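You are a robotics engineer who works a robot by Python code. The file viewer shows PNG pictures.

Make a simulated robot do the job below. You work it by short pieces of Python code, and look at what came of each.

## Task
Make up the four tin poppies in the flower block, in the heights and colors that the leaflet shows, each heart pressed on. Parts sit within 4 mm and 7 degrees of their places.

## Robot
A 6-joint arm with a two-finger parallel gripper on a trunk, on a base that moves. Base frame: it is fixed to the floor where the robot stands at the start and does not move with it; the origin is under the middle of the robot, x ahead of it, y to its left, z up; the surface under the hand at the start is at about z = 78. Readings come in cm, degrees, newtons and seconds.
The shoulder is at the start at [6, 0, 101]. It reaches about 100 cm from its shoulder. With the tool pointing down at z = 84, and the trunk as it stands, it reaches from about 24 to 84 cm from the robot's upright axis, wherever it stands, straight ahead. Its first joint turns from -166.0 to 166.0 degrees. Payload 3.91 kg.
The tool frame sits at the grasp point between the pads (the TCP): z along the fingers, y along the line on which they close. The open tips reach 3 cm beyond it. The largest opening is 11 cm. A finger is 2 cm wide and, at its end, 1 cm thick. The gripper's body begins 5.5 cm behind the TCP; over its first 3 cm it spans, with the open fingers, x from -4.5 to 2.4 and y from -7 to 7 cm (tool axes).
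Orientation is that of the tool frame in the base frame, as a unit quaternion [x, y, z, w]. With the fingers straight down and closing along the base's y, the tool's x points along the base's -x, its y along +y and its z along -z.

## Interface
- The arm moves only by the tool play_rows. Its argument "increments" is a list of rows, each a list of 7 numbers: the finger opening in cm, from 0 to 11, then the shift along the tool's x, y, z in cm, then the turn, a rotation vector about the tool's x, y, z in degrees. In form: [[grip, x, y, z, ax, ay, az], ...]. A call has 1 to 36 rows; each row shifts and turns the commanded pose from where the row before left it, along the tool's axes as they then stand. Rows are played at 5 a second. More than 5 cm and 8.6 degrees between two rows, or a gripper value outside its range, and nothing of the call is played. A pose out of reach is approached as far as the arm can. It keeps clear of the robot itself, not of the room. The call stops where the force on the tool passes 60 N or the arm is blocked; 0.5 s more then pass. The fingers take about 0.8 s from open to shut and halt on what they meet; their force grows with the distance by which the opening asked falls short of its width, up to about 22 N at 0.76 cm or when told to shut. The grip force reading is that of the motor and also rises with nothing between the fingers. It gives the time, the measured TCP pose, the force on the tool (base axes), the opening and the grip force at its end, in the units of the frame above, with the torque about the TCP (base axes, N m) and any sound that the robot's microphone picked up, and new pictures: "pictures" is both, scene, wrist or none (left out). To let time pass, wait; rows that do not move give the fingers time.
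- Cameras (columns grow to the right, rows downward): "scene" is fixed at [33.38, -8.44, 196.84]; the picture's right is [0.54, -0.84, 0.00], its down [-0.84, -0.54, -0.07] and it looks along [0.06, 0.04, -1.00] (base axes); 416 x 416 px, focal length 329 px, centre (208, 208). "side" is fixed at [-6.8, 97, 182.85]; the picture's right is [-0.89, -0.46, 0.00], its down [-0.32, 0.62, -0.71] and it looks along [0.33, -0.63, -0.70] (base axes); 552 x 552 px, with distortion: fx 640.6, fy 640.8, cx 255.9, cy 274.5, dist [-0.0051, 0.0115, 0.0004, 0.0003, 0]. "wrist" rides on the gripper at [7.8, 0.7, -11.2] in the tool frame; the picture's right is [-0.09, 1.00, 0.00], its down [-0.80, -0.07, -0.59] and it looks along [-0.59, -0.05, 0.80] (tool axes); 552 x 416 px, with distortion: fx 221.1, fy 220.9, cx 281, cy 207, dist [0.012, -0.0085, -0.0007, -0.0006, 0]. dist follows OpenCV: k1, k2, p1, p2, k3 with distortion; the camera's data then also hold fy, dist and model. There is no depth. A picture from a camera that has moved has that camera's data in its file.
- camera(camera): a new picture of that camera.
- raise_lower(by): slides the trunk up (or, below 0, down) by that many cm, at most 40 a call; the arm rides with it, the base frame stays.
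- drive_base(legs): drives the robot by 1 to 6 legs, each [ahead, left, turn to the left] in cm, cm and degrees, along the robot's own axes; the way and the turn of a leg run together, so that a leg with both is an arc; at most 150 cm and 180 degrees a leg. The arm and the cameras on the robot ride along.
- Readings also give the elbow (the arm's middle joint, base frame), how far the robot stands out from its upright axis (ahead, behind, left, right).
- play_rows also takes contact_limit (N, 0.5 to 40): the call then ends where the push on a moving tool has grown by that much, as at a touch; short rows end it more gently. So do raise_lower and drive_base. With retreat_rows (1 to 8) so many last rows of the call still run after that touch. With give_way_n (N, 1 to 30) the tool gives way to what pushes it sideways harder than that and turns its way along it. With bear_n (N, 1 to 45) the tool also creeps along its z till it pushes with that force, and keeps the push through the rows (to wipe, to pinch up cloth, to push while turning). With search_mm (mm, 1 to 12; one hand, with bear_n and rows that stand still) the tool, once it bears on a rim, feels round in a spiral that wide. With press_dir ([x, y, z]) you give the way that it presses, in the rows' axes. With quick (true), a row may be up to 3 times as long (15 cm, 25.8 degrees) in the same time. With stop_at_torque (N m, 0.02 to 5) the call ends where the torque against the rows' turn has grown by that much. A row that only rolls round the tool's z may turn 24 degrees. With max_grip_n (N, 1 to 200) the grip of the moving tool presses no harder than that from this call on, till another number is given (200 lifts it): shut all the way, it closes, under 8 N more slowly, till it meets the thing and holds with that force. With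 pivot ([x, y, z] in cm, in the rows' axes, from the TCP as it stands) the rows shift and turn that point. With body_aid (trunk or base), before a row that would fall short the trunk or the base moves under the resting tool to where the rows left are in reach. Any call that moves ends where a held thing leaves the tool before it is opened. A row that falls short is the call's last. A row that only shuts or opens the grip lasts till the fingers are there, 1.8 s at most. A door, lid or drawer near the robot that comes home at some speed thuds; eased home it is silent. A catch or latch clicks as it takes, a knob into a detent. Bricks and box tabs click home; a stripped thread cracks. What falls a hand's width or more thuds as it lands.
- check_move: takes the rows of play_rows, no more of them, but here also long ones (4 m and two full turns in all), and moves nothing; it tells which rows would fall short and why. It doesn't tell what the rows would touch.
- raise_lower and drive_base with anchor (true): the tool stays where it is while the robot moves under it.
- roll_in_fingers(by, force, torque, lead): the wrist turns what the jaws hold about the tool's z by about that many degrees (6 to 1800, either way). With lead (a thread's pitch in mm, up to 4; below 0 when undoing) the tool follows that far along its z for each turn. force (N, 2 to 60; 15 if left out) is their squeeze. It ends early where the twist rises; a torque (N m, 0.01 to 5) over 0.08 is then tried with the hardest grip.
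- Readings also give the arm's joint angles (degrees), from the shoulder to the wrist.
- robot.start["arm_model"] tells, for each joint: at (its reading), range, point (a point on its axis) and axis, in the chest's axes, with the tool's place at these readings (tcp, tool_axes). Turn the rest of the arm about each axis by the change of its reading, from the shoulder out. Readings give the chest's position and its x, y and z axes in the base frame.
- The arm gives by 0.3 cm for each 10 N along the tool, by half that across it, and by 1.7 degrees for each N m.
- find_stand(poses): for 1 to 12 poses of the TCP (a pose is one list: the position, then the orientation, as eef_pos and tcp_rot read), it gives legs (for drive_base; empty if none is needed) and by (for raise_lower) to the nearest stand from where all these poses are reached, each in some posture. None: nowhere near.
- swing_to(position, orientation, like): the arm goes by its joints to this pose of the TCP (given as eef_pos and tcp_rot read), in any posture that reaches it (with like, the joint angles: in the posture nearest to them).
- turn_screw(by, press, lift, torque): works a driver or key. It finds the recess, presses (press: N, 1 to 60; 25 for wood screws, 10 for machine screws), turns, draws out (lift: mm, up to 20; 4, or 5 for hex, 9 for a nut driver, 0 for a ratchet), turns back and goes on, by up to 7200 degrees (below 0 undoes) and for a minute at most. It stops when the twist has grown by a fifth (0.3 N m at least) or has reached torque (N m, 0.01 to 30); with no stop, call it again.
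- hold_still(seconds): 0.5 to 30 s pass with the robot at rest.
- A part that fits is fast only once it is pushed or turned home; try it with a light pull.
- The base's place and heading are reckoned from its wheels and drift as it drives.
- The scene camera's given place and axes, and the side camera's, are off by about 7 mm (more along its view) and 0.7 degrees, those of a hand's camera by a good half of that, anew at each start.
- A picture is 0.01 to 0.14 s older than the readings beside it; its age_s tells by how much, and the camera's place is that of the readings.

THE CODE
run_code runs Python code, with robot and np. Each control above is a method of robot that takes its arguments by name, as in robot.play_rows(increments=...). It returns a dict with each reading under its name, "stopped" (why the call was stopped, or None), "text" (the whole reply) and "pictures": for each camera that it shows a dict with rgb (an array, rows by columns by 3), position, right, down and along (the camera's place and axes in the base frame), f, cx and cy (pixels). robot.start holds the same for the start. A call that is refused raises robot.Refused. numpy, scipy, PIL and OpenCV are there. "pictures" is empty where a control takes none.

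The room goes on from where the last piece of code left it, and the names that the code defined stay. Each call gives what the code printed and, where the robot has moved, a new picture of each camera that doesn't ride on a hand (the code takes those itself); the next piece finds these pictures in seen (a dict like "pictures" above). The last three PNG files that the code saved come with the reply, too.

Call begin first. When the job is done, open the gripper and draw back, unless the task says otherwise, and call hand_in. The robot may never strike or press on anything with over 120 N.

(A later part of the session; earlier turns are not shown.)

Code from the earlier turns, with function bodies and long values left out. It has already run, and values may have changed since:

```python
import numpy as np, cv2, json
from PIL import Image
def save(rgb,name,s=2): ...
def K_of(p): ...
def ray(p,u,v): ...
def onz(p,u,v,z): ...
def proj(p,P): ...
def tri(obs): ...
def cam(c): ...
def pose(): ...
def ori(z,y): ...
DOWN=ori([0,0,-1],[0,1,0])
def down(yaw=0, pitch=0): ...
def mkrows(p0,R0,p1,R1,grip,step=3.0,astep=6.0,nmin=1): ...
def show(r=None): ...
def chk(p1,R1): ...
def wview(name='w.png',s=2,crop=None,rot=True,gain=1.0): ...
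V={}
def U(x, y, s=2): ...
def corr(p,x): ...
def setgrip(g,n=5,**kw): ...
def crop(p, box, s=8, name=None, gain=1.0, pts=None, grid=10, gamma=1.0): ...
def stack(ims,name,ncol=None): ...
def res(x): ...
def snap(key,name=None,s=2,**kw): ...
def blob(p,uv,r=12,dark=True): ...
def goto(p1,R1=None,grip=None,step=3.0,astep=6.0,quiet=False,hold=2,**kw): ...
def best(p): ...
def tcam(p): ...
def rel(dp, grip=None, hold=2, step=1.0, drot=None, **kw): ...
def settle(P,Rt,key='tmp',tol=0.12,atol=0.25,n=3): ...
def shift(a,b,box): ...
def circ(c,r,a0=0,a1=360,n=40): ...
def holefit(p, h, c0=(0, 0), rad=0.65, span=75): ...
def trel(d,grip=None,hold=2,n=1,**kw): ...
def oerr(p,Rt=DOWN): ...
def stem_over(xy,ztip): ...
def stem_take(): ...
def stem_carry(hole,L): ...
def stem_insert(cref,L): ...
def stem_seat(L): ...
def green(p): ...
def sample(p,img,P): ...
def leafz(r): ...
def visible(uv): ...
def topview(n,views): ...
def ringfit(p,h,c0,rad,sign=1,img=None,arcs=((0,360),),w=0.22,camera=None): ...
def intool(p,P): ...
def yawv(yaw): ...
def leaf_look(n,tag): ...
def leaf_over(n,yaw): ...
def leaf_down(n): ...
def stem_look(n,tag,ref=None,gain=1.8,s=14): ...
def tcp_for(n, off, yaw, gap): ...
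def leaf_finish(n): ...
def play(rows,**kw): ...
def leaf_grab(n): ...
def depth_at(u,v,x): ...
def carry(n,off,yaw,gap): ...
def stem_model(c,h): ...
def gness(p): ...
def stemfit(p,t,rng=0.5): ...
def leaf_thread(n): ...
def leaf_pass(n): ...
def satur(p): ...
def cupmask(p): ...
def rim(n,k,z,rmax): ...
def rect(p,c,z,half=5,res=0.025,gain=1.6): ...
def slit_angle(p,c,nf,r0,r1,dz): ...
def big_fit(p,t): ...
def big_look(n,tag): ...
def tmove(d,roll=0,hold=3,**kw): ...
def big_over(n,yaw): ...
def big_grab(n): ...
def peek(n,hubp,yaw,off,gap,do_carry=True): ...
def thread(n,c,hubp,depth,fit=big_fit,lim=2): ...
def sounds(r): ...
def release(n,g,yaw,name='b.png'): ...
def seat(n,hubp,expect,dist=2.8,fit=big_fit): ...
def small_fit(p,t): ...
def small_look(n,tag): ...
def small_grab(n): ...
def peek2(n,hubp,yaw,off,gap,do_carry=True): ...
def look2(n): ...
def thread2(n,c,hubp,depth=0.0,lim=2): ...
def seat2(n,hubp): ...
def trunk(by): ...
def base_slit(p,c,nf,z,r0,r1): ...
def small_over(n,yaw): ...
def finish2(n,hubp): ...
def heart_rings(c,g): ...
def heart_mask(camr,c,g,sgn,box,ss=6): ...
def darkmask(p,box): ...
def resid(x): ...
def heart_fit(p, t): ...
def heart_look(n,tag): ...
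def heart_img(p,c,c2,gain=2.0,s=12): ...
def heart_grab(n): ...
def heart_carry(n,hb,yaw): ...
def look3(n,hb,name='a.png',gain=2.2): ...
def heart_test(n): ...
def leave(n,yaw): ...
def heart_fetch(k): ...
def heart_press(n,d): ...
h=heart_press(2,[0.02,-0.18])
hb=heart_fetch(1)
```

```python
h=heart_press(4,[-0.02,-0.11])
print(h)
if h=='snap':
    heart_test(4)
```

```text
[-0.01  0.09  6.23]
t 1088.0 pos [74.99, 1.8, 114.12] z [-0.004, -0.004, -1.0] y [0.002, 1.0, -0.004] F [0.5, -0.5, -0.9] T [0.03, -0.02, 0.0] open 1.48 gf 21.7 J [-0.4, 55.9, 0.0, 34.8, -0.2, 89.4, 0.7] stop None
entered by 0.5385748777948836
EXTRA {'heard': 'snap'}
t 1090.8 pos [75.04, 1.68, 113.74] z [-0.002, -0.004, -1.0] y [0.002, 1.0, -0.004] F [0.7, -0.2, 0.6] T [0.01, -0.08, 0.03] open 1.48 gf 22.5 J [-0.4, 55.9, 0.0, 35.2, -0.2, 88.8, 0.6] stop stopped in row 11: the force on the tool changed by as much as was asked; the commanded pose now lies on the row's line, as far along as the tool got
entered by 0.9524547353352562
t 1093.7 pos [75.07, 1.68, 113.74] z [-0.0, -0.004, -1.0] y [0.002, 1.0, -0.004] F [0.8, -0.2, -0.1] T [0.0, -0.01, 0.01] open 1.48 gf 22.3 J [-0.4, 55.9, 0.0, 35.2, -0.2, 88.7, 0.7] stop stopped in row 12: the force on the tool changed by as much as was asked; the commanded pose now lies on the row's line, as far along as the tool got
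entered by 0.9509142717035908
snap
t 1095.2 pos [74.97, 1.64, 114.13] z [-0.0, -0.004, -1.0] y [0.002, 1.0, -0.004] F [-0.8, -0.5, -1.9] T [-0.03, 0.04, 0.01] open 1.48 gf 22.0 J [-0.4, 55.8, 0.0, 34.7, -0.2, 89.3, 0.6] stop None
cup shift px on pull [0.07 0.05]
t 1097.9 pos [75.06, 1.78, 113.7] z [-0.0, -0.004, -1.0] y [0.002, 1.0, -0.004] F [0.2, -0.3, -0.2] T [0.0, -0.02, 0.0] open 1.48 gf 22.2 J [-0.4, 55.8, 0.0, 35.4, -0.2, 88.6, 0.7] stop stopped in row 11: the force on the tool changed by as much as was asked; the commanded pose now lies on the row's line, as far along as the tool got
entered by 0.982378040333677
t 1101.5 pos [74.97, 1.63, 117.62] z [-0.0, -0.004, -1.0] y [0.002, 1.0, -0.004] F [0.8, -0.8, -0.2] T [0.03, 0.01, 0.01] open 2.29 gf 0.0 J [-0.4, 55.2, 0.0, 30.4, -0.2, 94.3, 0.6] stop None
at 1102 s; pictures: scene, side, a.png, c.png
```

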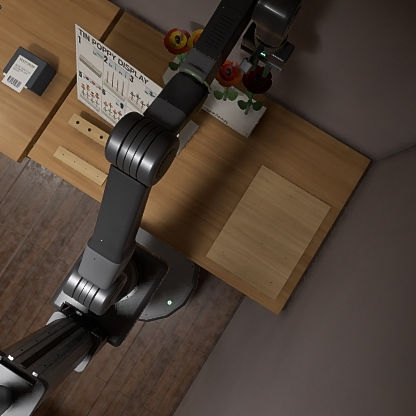

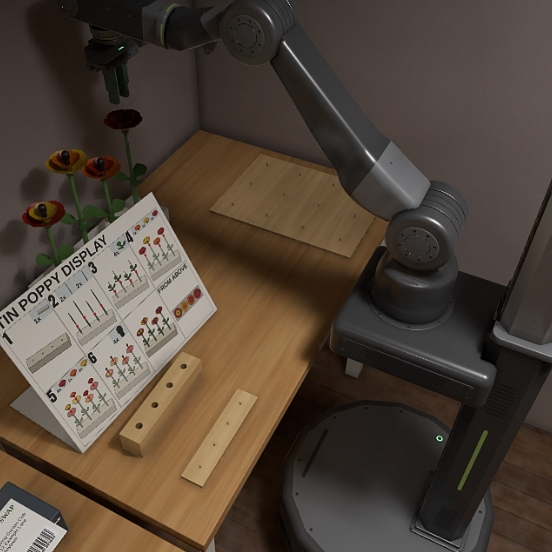

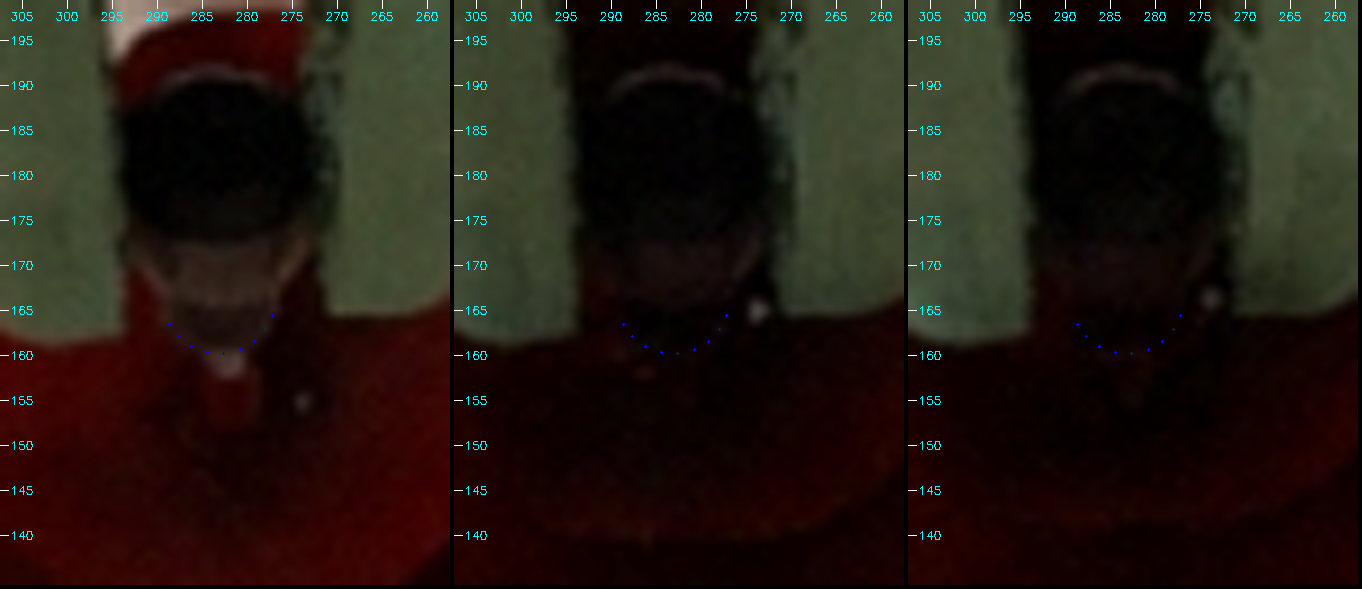

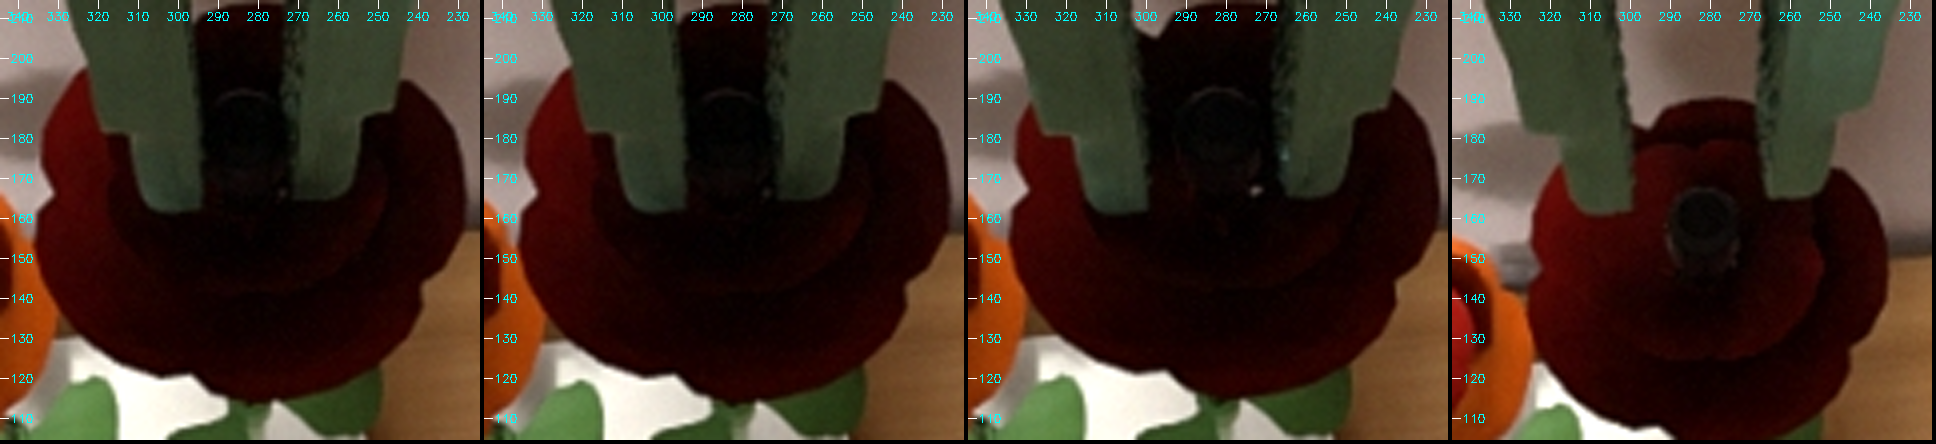

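```python
leave(4,0)
goto([64,8,119],DOWN,grip=11)
snap('fin_a','a.png')
goto([64,22,119],DOWN,grip=11)
snap('fin_b','b.png')
```

```text
t 1105.6 pos [63.99, 8.17, 118.89] z [0.004, -0.002, -1.0] y [-0.002, 1.0, -0.002] F [-0.4, -0.3, -0.3] T [-0.04, 0.0, 0.02] open 10.97 gf 0.1 J [-6.8, 37.7, 0.0, 59.4, -0.2, 82.6, 6.7] stop None
t 1107.2 pos [64.04, 22.09, 118.89] z [-0.002, 0.0, -1.0] y [0.0, 1.0, 0.0] F [-0.7, -1.1, -0.2] T [-0.02, 0.02, 0.06] open 10.97 gf 0.1 J [-19.9, 40.2, 0.0, 55.2, 0.1, 84.7, 19.9] stop None
at 1107 s; pictures: scene, side, a.png, b.png
```

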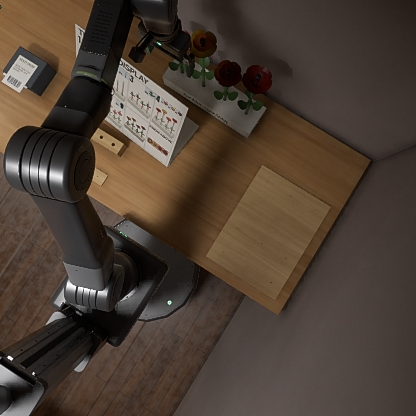

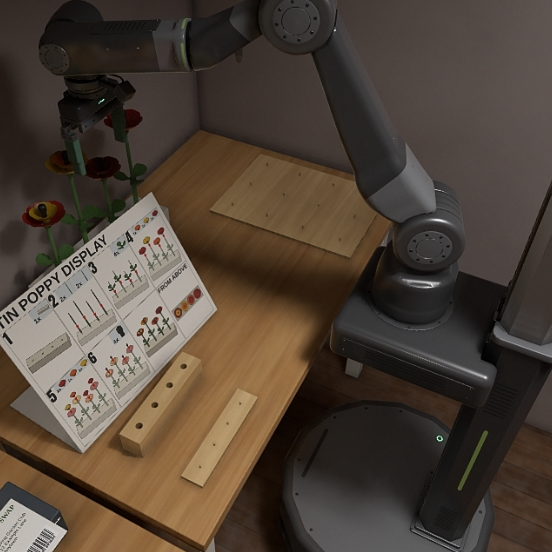

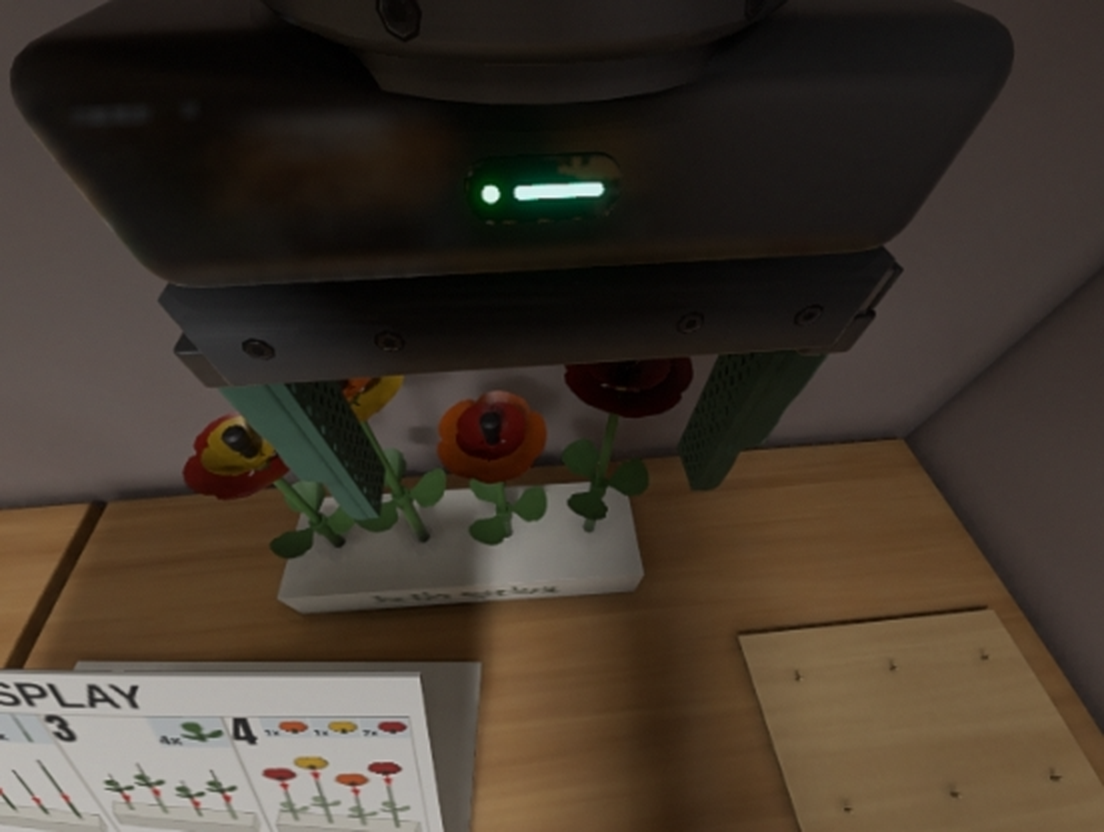

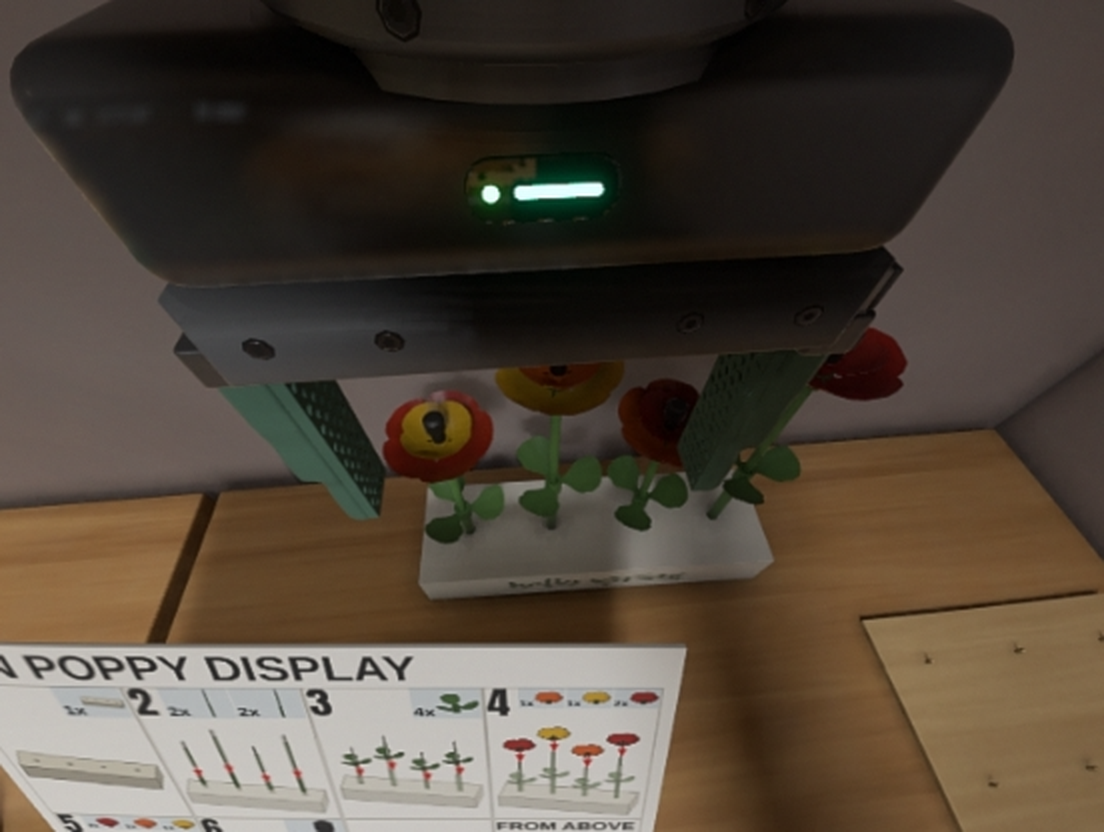

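```python
Hs={1:(75.63,28.63),2:(75.43,19.64),3:(75.22,10.63),4:(75.0,1.61)}
top={1:105.1,2:112.1,3:105.1,4:112.1}
views=[('f1',[69,26,118.5]),('f2',[71,20,118.5]),('f3',[72,15,118.5]),('f4',[73,10,118.5]),('f5',[73,2,118.5]),('f6',[73,-4,118.5])]
for k,P in views:
    goto(P,DOWN,grip=11,quiet=True,hold=3)
    snap(k)
    show()
goto([64,-4,119],DOWN,grip=11)
def heartcrop(k,n,s=8,w=30):
    p=V[k]; X=np.array([*Hs[n],top[n]])
    uv=proj(p,X)
    th=np.linspace(0,2*np.pi,16,endpoint=False)
    ring=proj(p,np.c_[X[0]+0.75*np.cos(th),X[1]+0.75*np.sin(th),np.full(16,X[2]-0.3)])
    ax=proj(p,np.c_[np.full(12,X[0]),np.full(12,X[1]),np.linspace(84,X[2],12)])
    return crop(p,(uv[0]-w,uv[1]-w,uv[0]+w,uv[1]+w),s,gain=1.6,gamma=0.7,pts=[(ring,(0,255,255),1),(ax,(0,0,255),2)])
r1=np.concatenate([heartcrop('f1',1),heartcrop('f2',2),heartcrop('f4',3),heartcrop('f5',4)],1)
r2=np.concatenate([heartcrop('fin_b',1),heartcrop('f3',2),heartcrop('f3',3),heartcrop('f4',4)],1)
Image.fromarray(np.concatenate([r1,r2],0)).save('a.png')
save(np.ascontiguousarray(V['f3']['rgb'][::-1,::-1]),'b.png',2)
save(np.ascontiguousarray(V['f6']['rgb'][::-1,::-1]),'c.png',2)
```

```text
t 1108.4 pos [68.85, 25.81, 118.54] z [-0.002, 0.002, -1.0] y [-0.002, 1.0, 0.002] F [-0.3, -0.6, 0.8] T [0.0, -0.03, -0.01] open 10.97 gf 0.1 J [-21.6, 48.7, 0.0, 41.0, 0.1, 90.4, 21.6] stop None
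t 1109.7 pos [71.1, 20.04, 118.51] z [-0.002, -0.006, -1.0] y [0.008, 1.0, -0.006] F [0.2, -0.5, -0.9] T [-0.01, -0.04, 0.0] open 10.97 gf 0.1 J [-16.3, 49.8, 0.0, 39.0, -0.3, 91.1, 16.8] stop None
t 1110.8 pos [72.19, 14.95, 118.42] z [0.002, 0.006, -1.0] y [-0.002, 1.0, 0.006] F [-0.2, -0.4, -1.1] T [-0.02, 0.0, 0.0] open 10.97 gf 0.1 J [-11.6, 50.1, 0.0, 38.4, 0.4, 91.2, 11.6] stop None
t 1111.9 pos [72.83, 10.01, 118.69] z [0.006, -0.002, -1.0] y [-0.002, 1.0, -0.002] F [0.8, -0.1, 0.9] T [0.02, -0.02, 0.03] open 10.97 gf 0.0 J [-7.4, 50.6, 0.0, 37.2, -0.1, 91.7, 7.3] stop None
t 1113.2 pos [73.01, 1.82, 118.43] z [0.002, 0.006, -1.0] y [-0.004, 1.0, 0.006] F [0.6, -0.5, -0.2] T [0.0, -0.01, 0.01] open 10.97 gf 0.0 J [-0.4, 51.5, 0.0, 35.9, 0.3, 92.4, 0.3] stop None
t 1114.3 pos [72.99, -3.99, 118.62] z [-0.006, 0.002, -1.0] y [0.004, 1.0, 0.002] F [-0.2, -0.7, 0.2] T [-0.01, 0.01, 0.0] open 10.97 gf 0.0 J [4.5, 52.9, 0.0, 33.1, 0.0, 94.1, -4.2] stop None
t 1115.8 pos [64.04, -3.88, 118.88] z [-0.004, -0.008, -1.0] y [0.004, 1.0, -0.008] F [0.7, 0.8, 0.4] T [0.03, 0.01, 0.02] open 10.97 gf 0.0 J [5.1, 39.4, 0.0, 56.6, -0.4, 84.0, -4.7] stop None
at 1116 s; pictures: scene, side, a.png, b.png, c.png
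```

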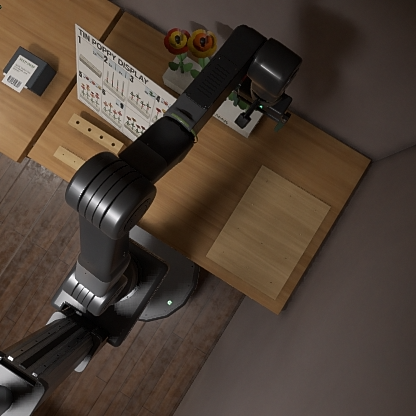

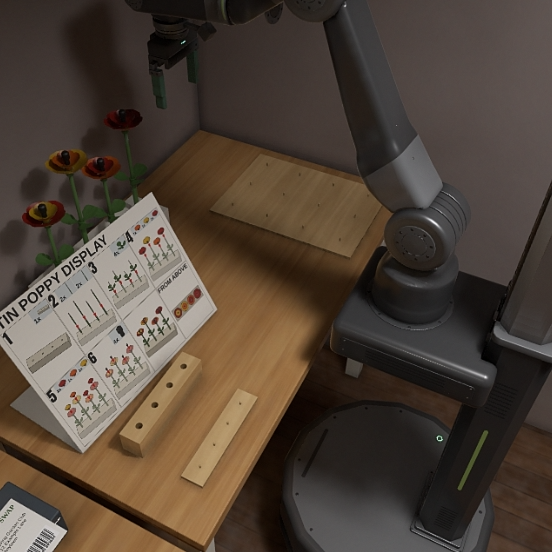

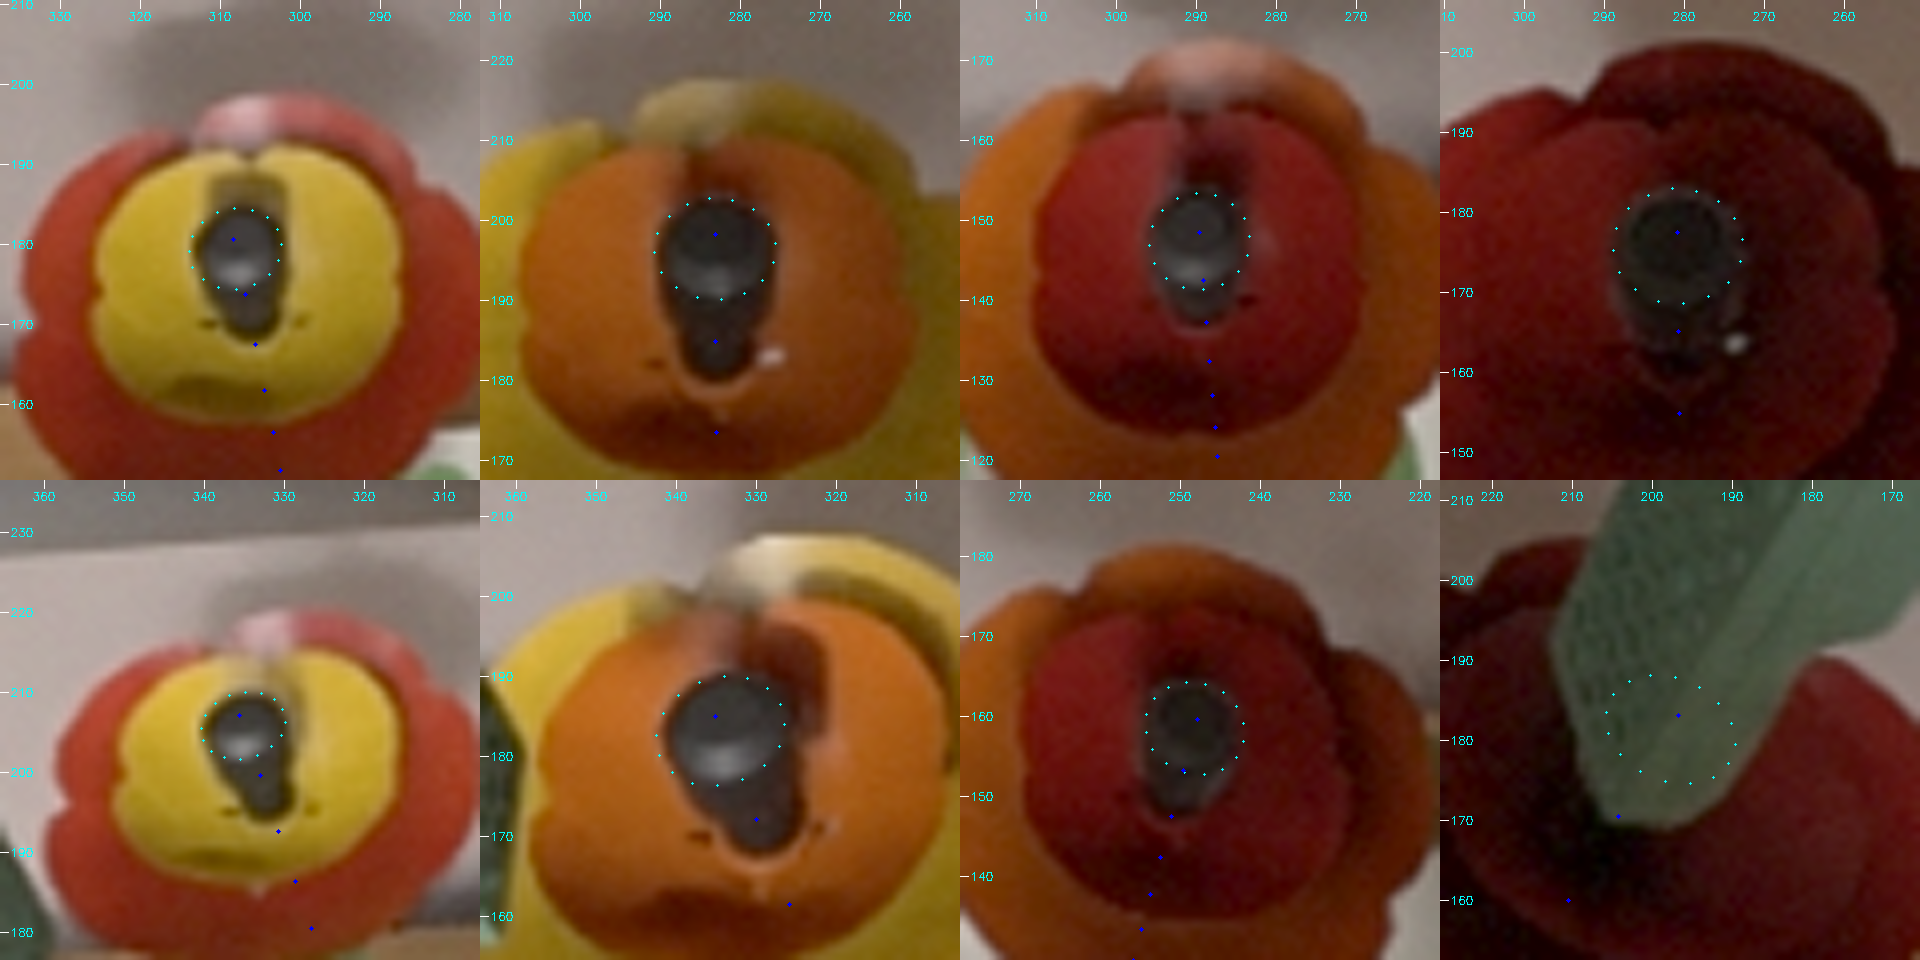

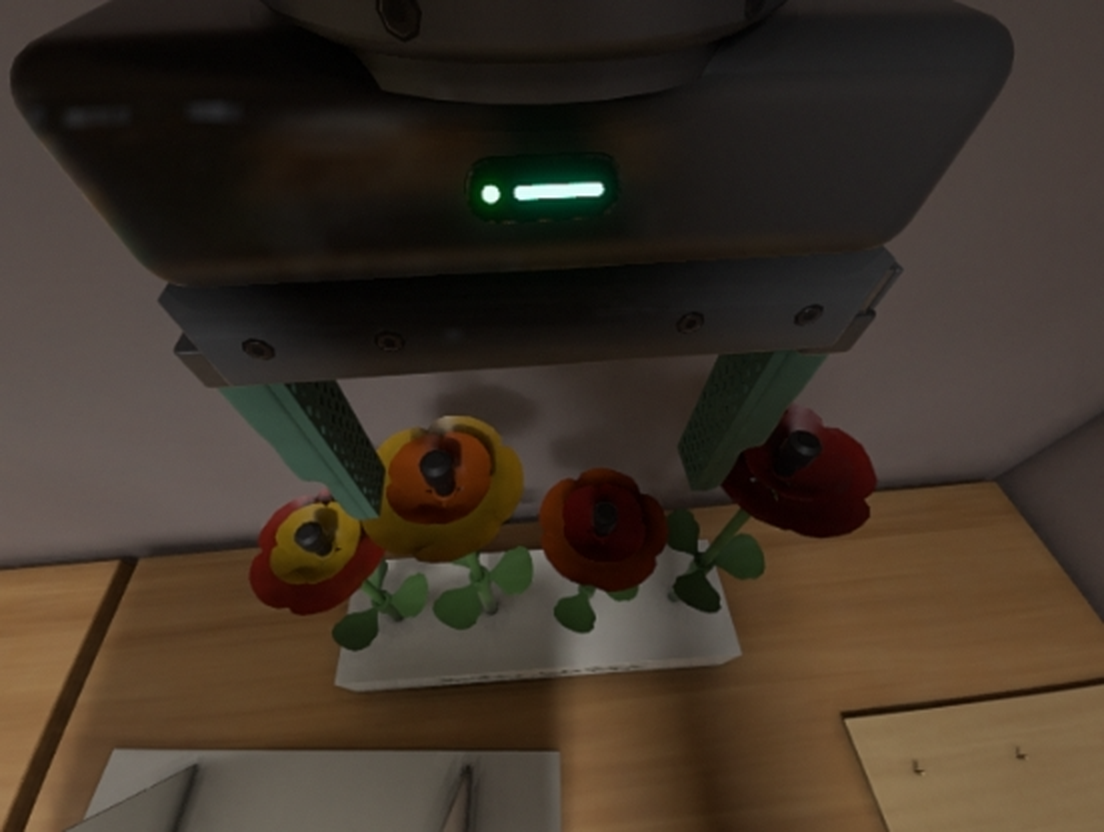

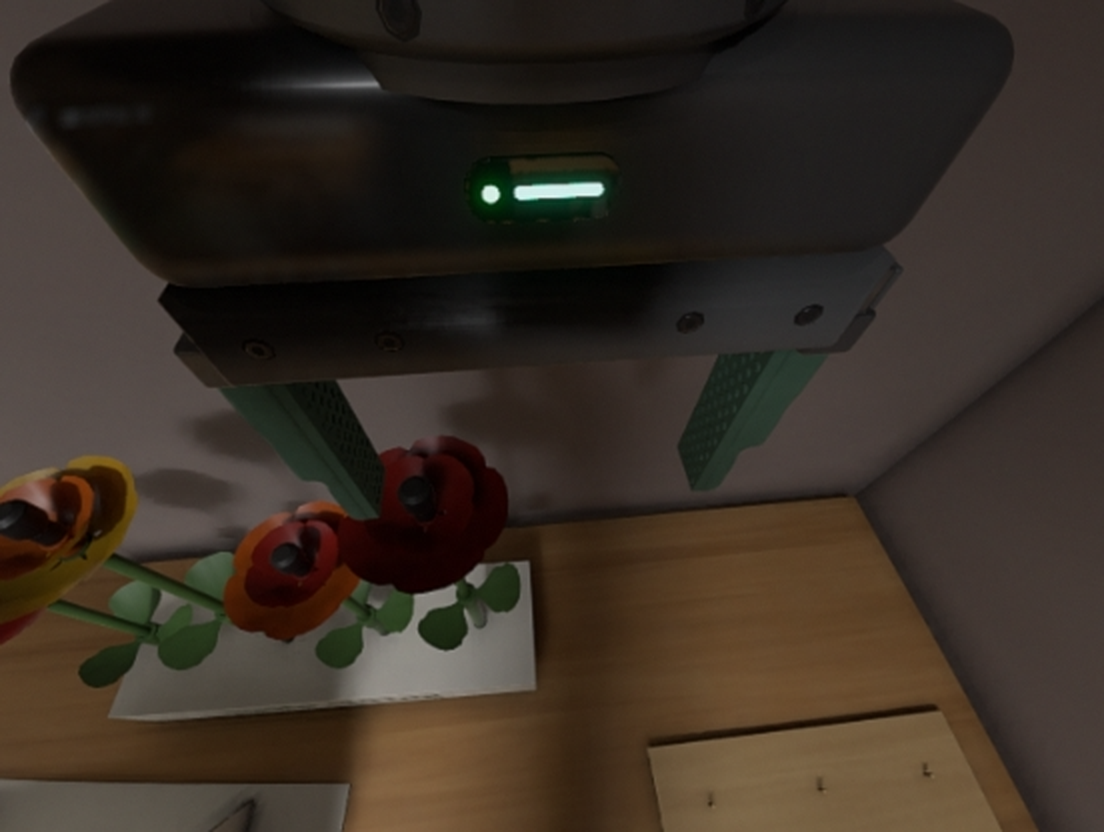

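```python
goto([45,0,120],DOWN,grip=11)
goto([45,24,116],DOWN,grip=11)
p=snap('leaf_last','b.png',s=3)
goto([42,0,120],DOWN,grip=11)
r=robot.hold_still(seconds=2)
print(r['text'][:600])
s=robot.camera(camera='side')['pictures']['side']
im=s['rgb'][90:460,0:240]
im=(np.clip(im/255*1.3,0,1)**0.8*255).astype(np.uint8)
Image.fromarray(cv2.resize(im,None,fx=4,fy=4,interpolation=cv2.INTER_CUBIC)).save('a.png')
```

```text
t 1117.8 pos [44.89, -0.24, 120.01] z [0.004, 0.002, -1.0] y [-0.006, 1.0, 0.002] F [-0.7, -0.1, 0.3] T [0.02, 0.03, 0.0] open 10.97 gf 0.0 J [2.2, 14.1, 0.0, 91.1, 0.3, 74.6, -2.5] stop None
t 1120.3 pos [45.02, 24.11, 115.94] z [-0.002, 0.004, -1.0] y [0.002, 1.0, 0.004] F [-0.7, 0.1, 0.5] T [-0.04, 0.0, 0.03] open 10.97 gf 0.0 J [-31.5, 19.9, 0.0, 91.0, 0.2, 69.0, 31.5] stop None
t 1123.4 pos [42.13, 0.05, 119.9] z [0.002, -0.004, -1.0] y [0.0, 1.0, -0.004] F [-0.3, 0.4, 0.4] T [0.03, 0.0, 0.02] open 10.97 gf 0.0 J [1.8, 10.6, 0.0, 95.1, -0.2, 74.2, -1.6] stop None
t: 1125.4
eef_pos: [42.12, 0.05, 119.91]
tcp_rot: [0.0, 1.0, -0.002, 0.001]
force: [-0.3, -0.8, -0.2]
mean force: [-0.21, 0.13, -0.07]
torque: [-0.02, -0.01, 0.02]
opening: 10.97
gripper_force: 0.1
joint angles: [1.8, 10.6, 0.0, 95.1, -0.2, 74.2, -1.6]
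elbow: [9.31, 7.68, 154.73]
trunk travel left (down, up): [-53.4, 0.6]
robot x, y, heading: [0.27, 7.65, -0.1]
stands out: [46.7, 28.0, 28.0, 28.0]
chest position: [0.02, 7.75, 111.82]
chest axes: [[1.0, 0.0005, -0.0004], [-0.0005, 1.0, 0.0001], [0.0004, -0.0001, 1.0]]
at 1125 s; pictures: scene, side, b.png, a.png
```

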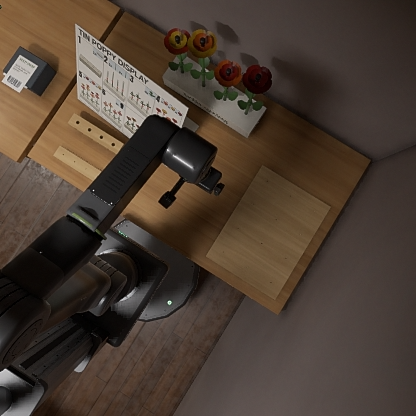

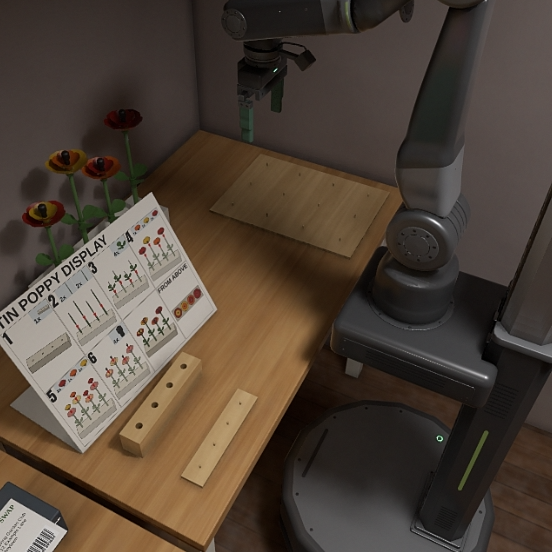

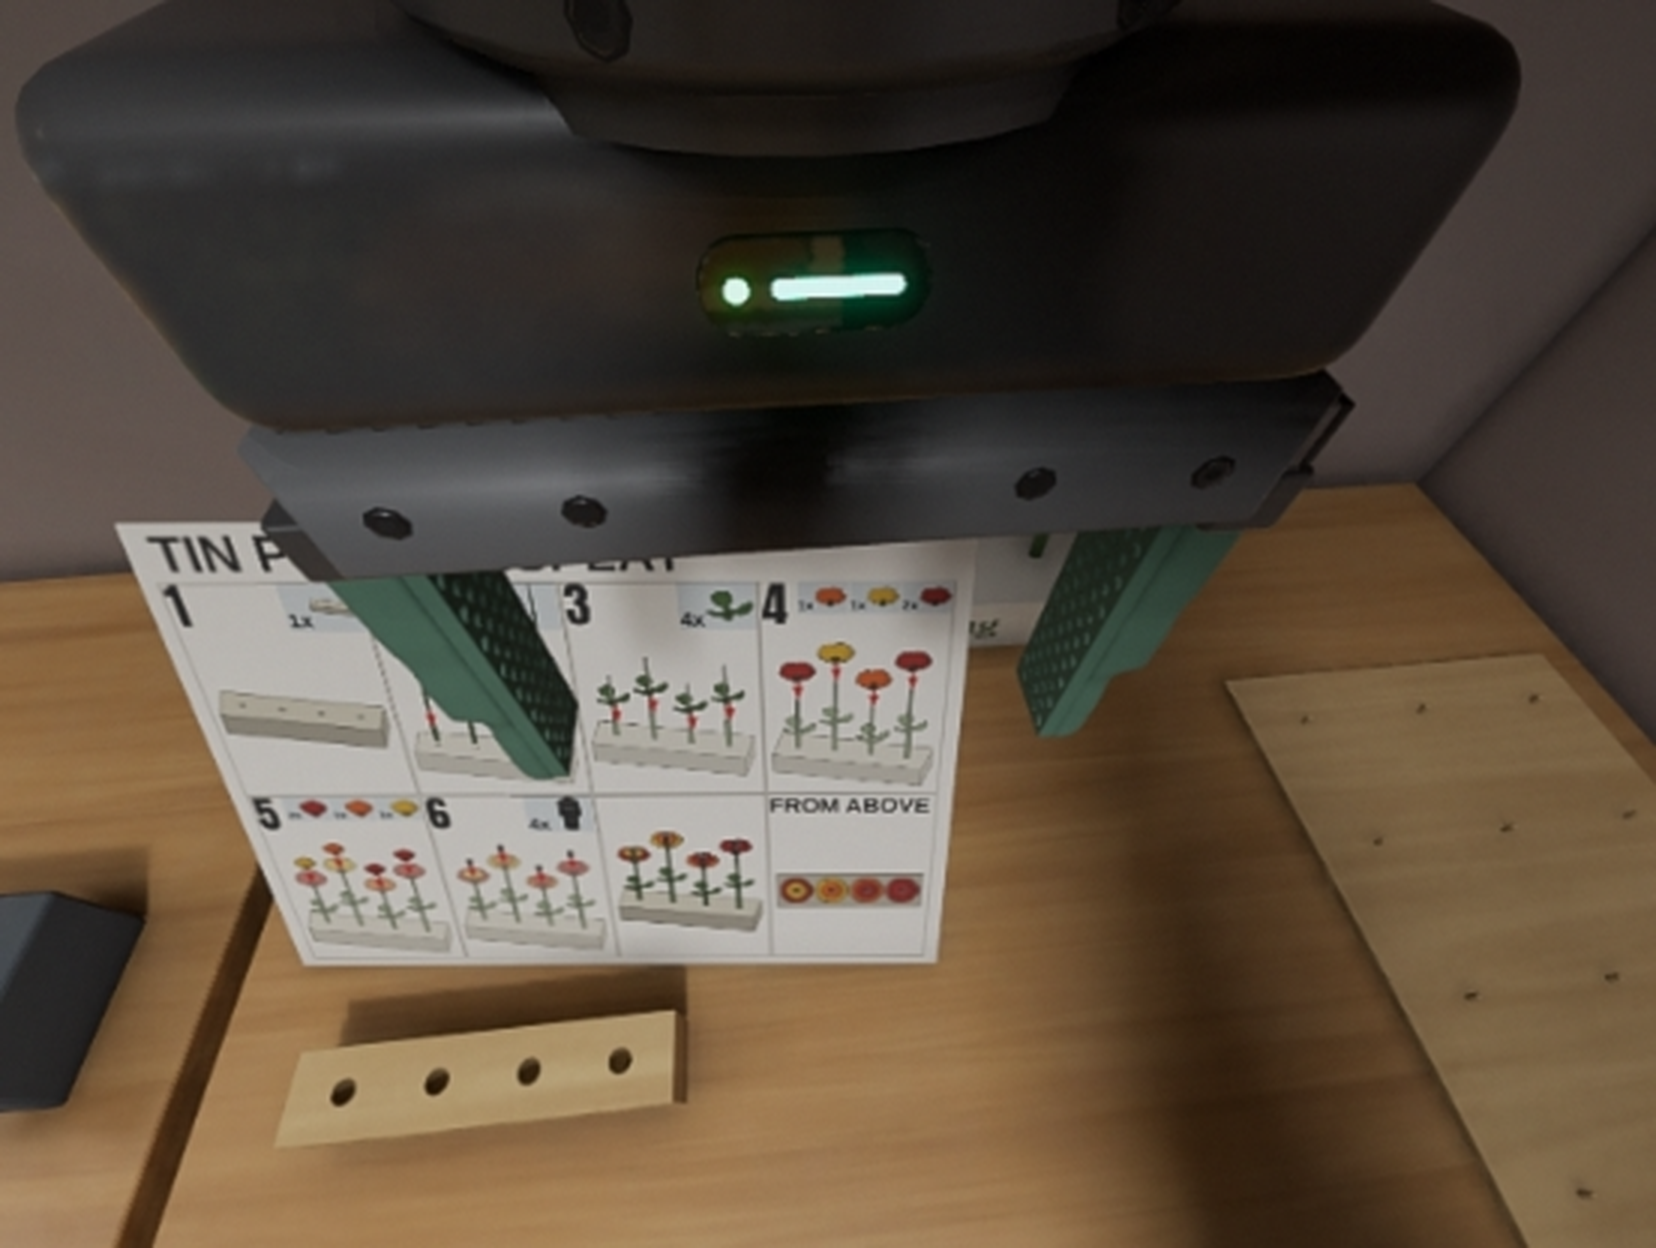

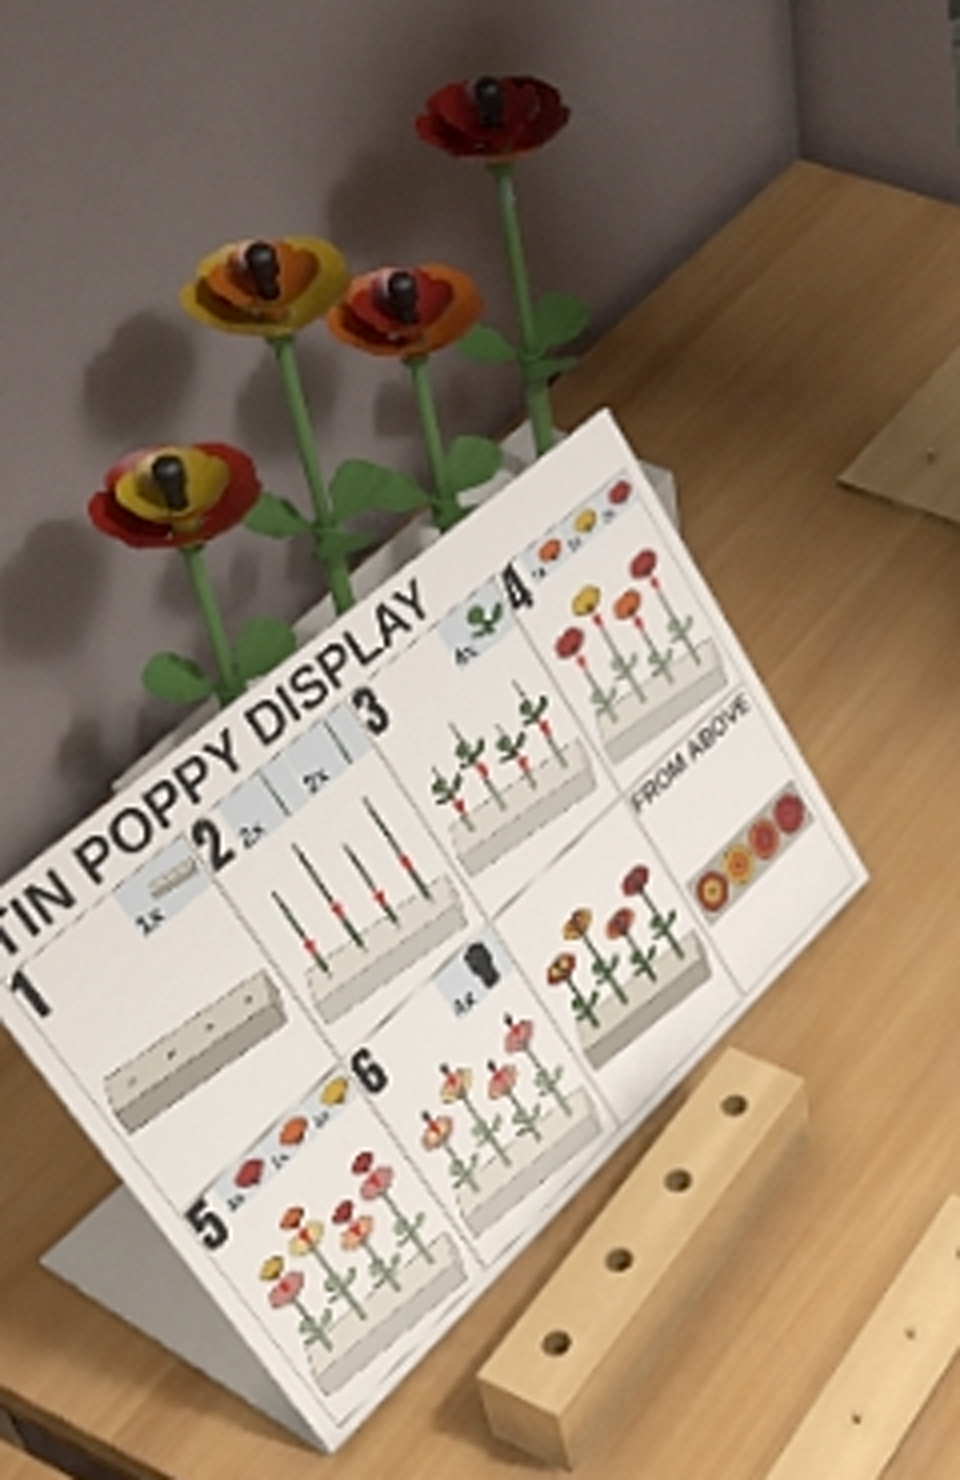

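Request:
hand_in()

```text
Handed in.
```

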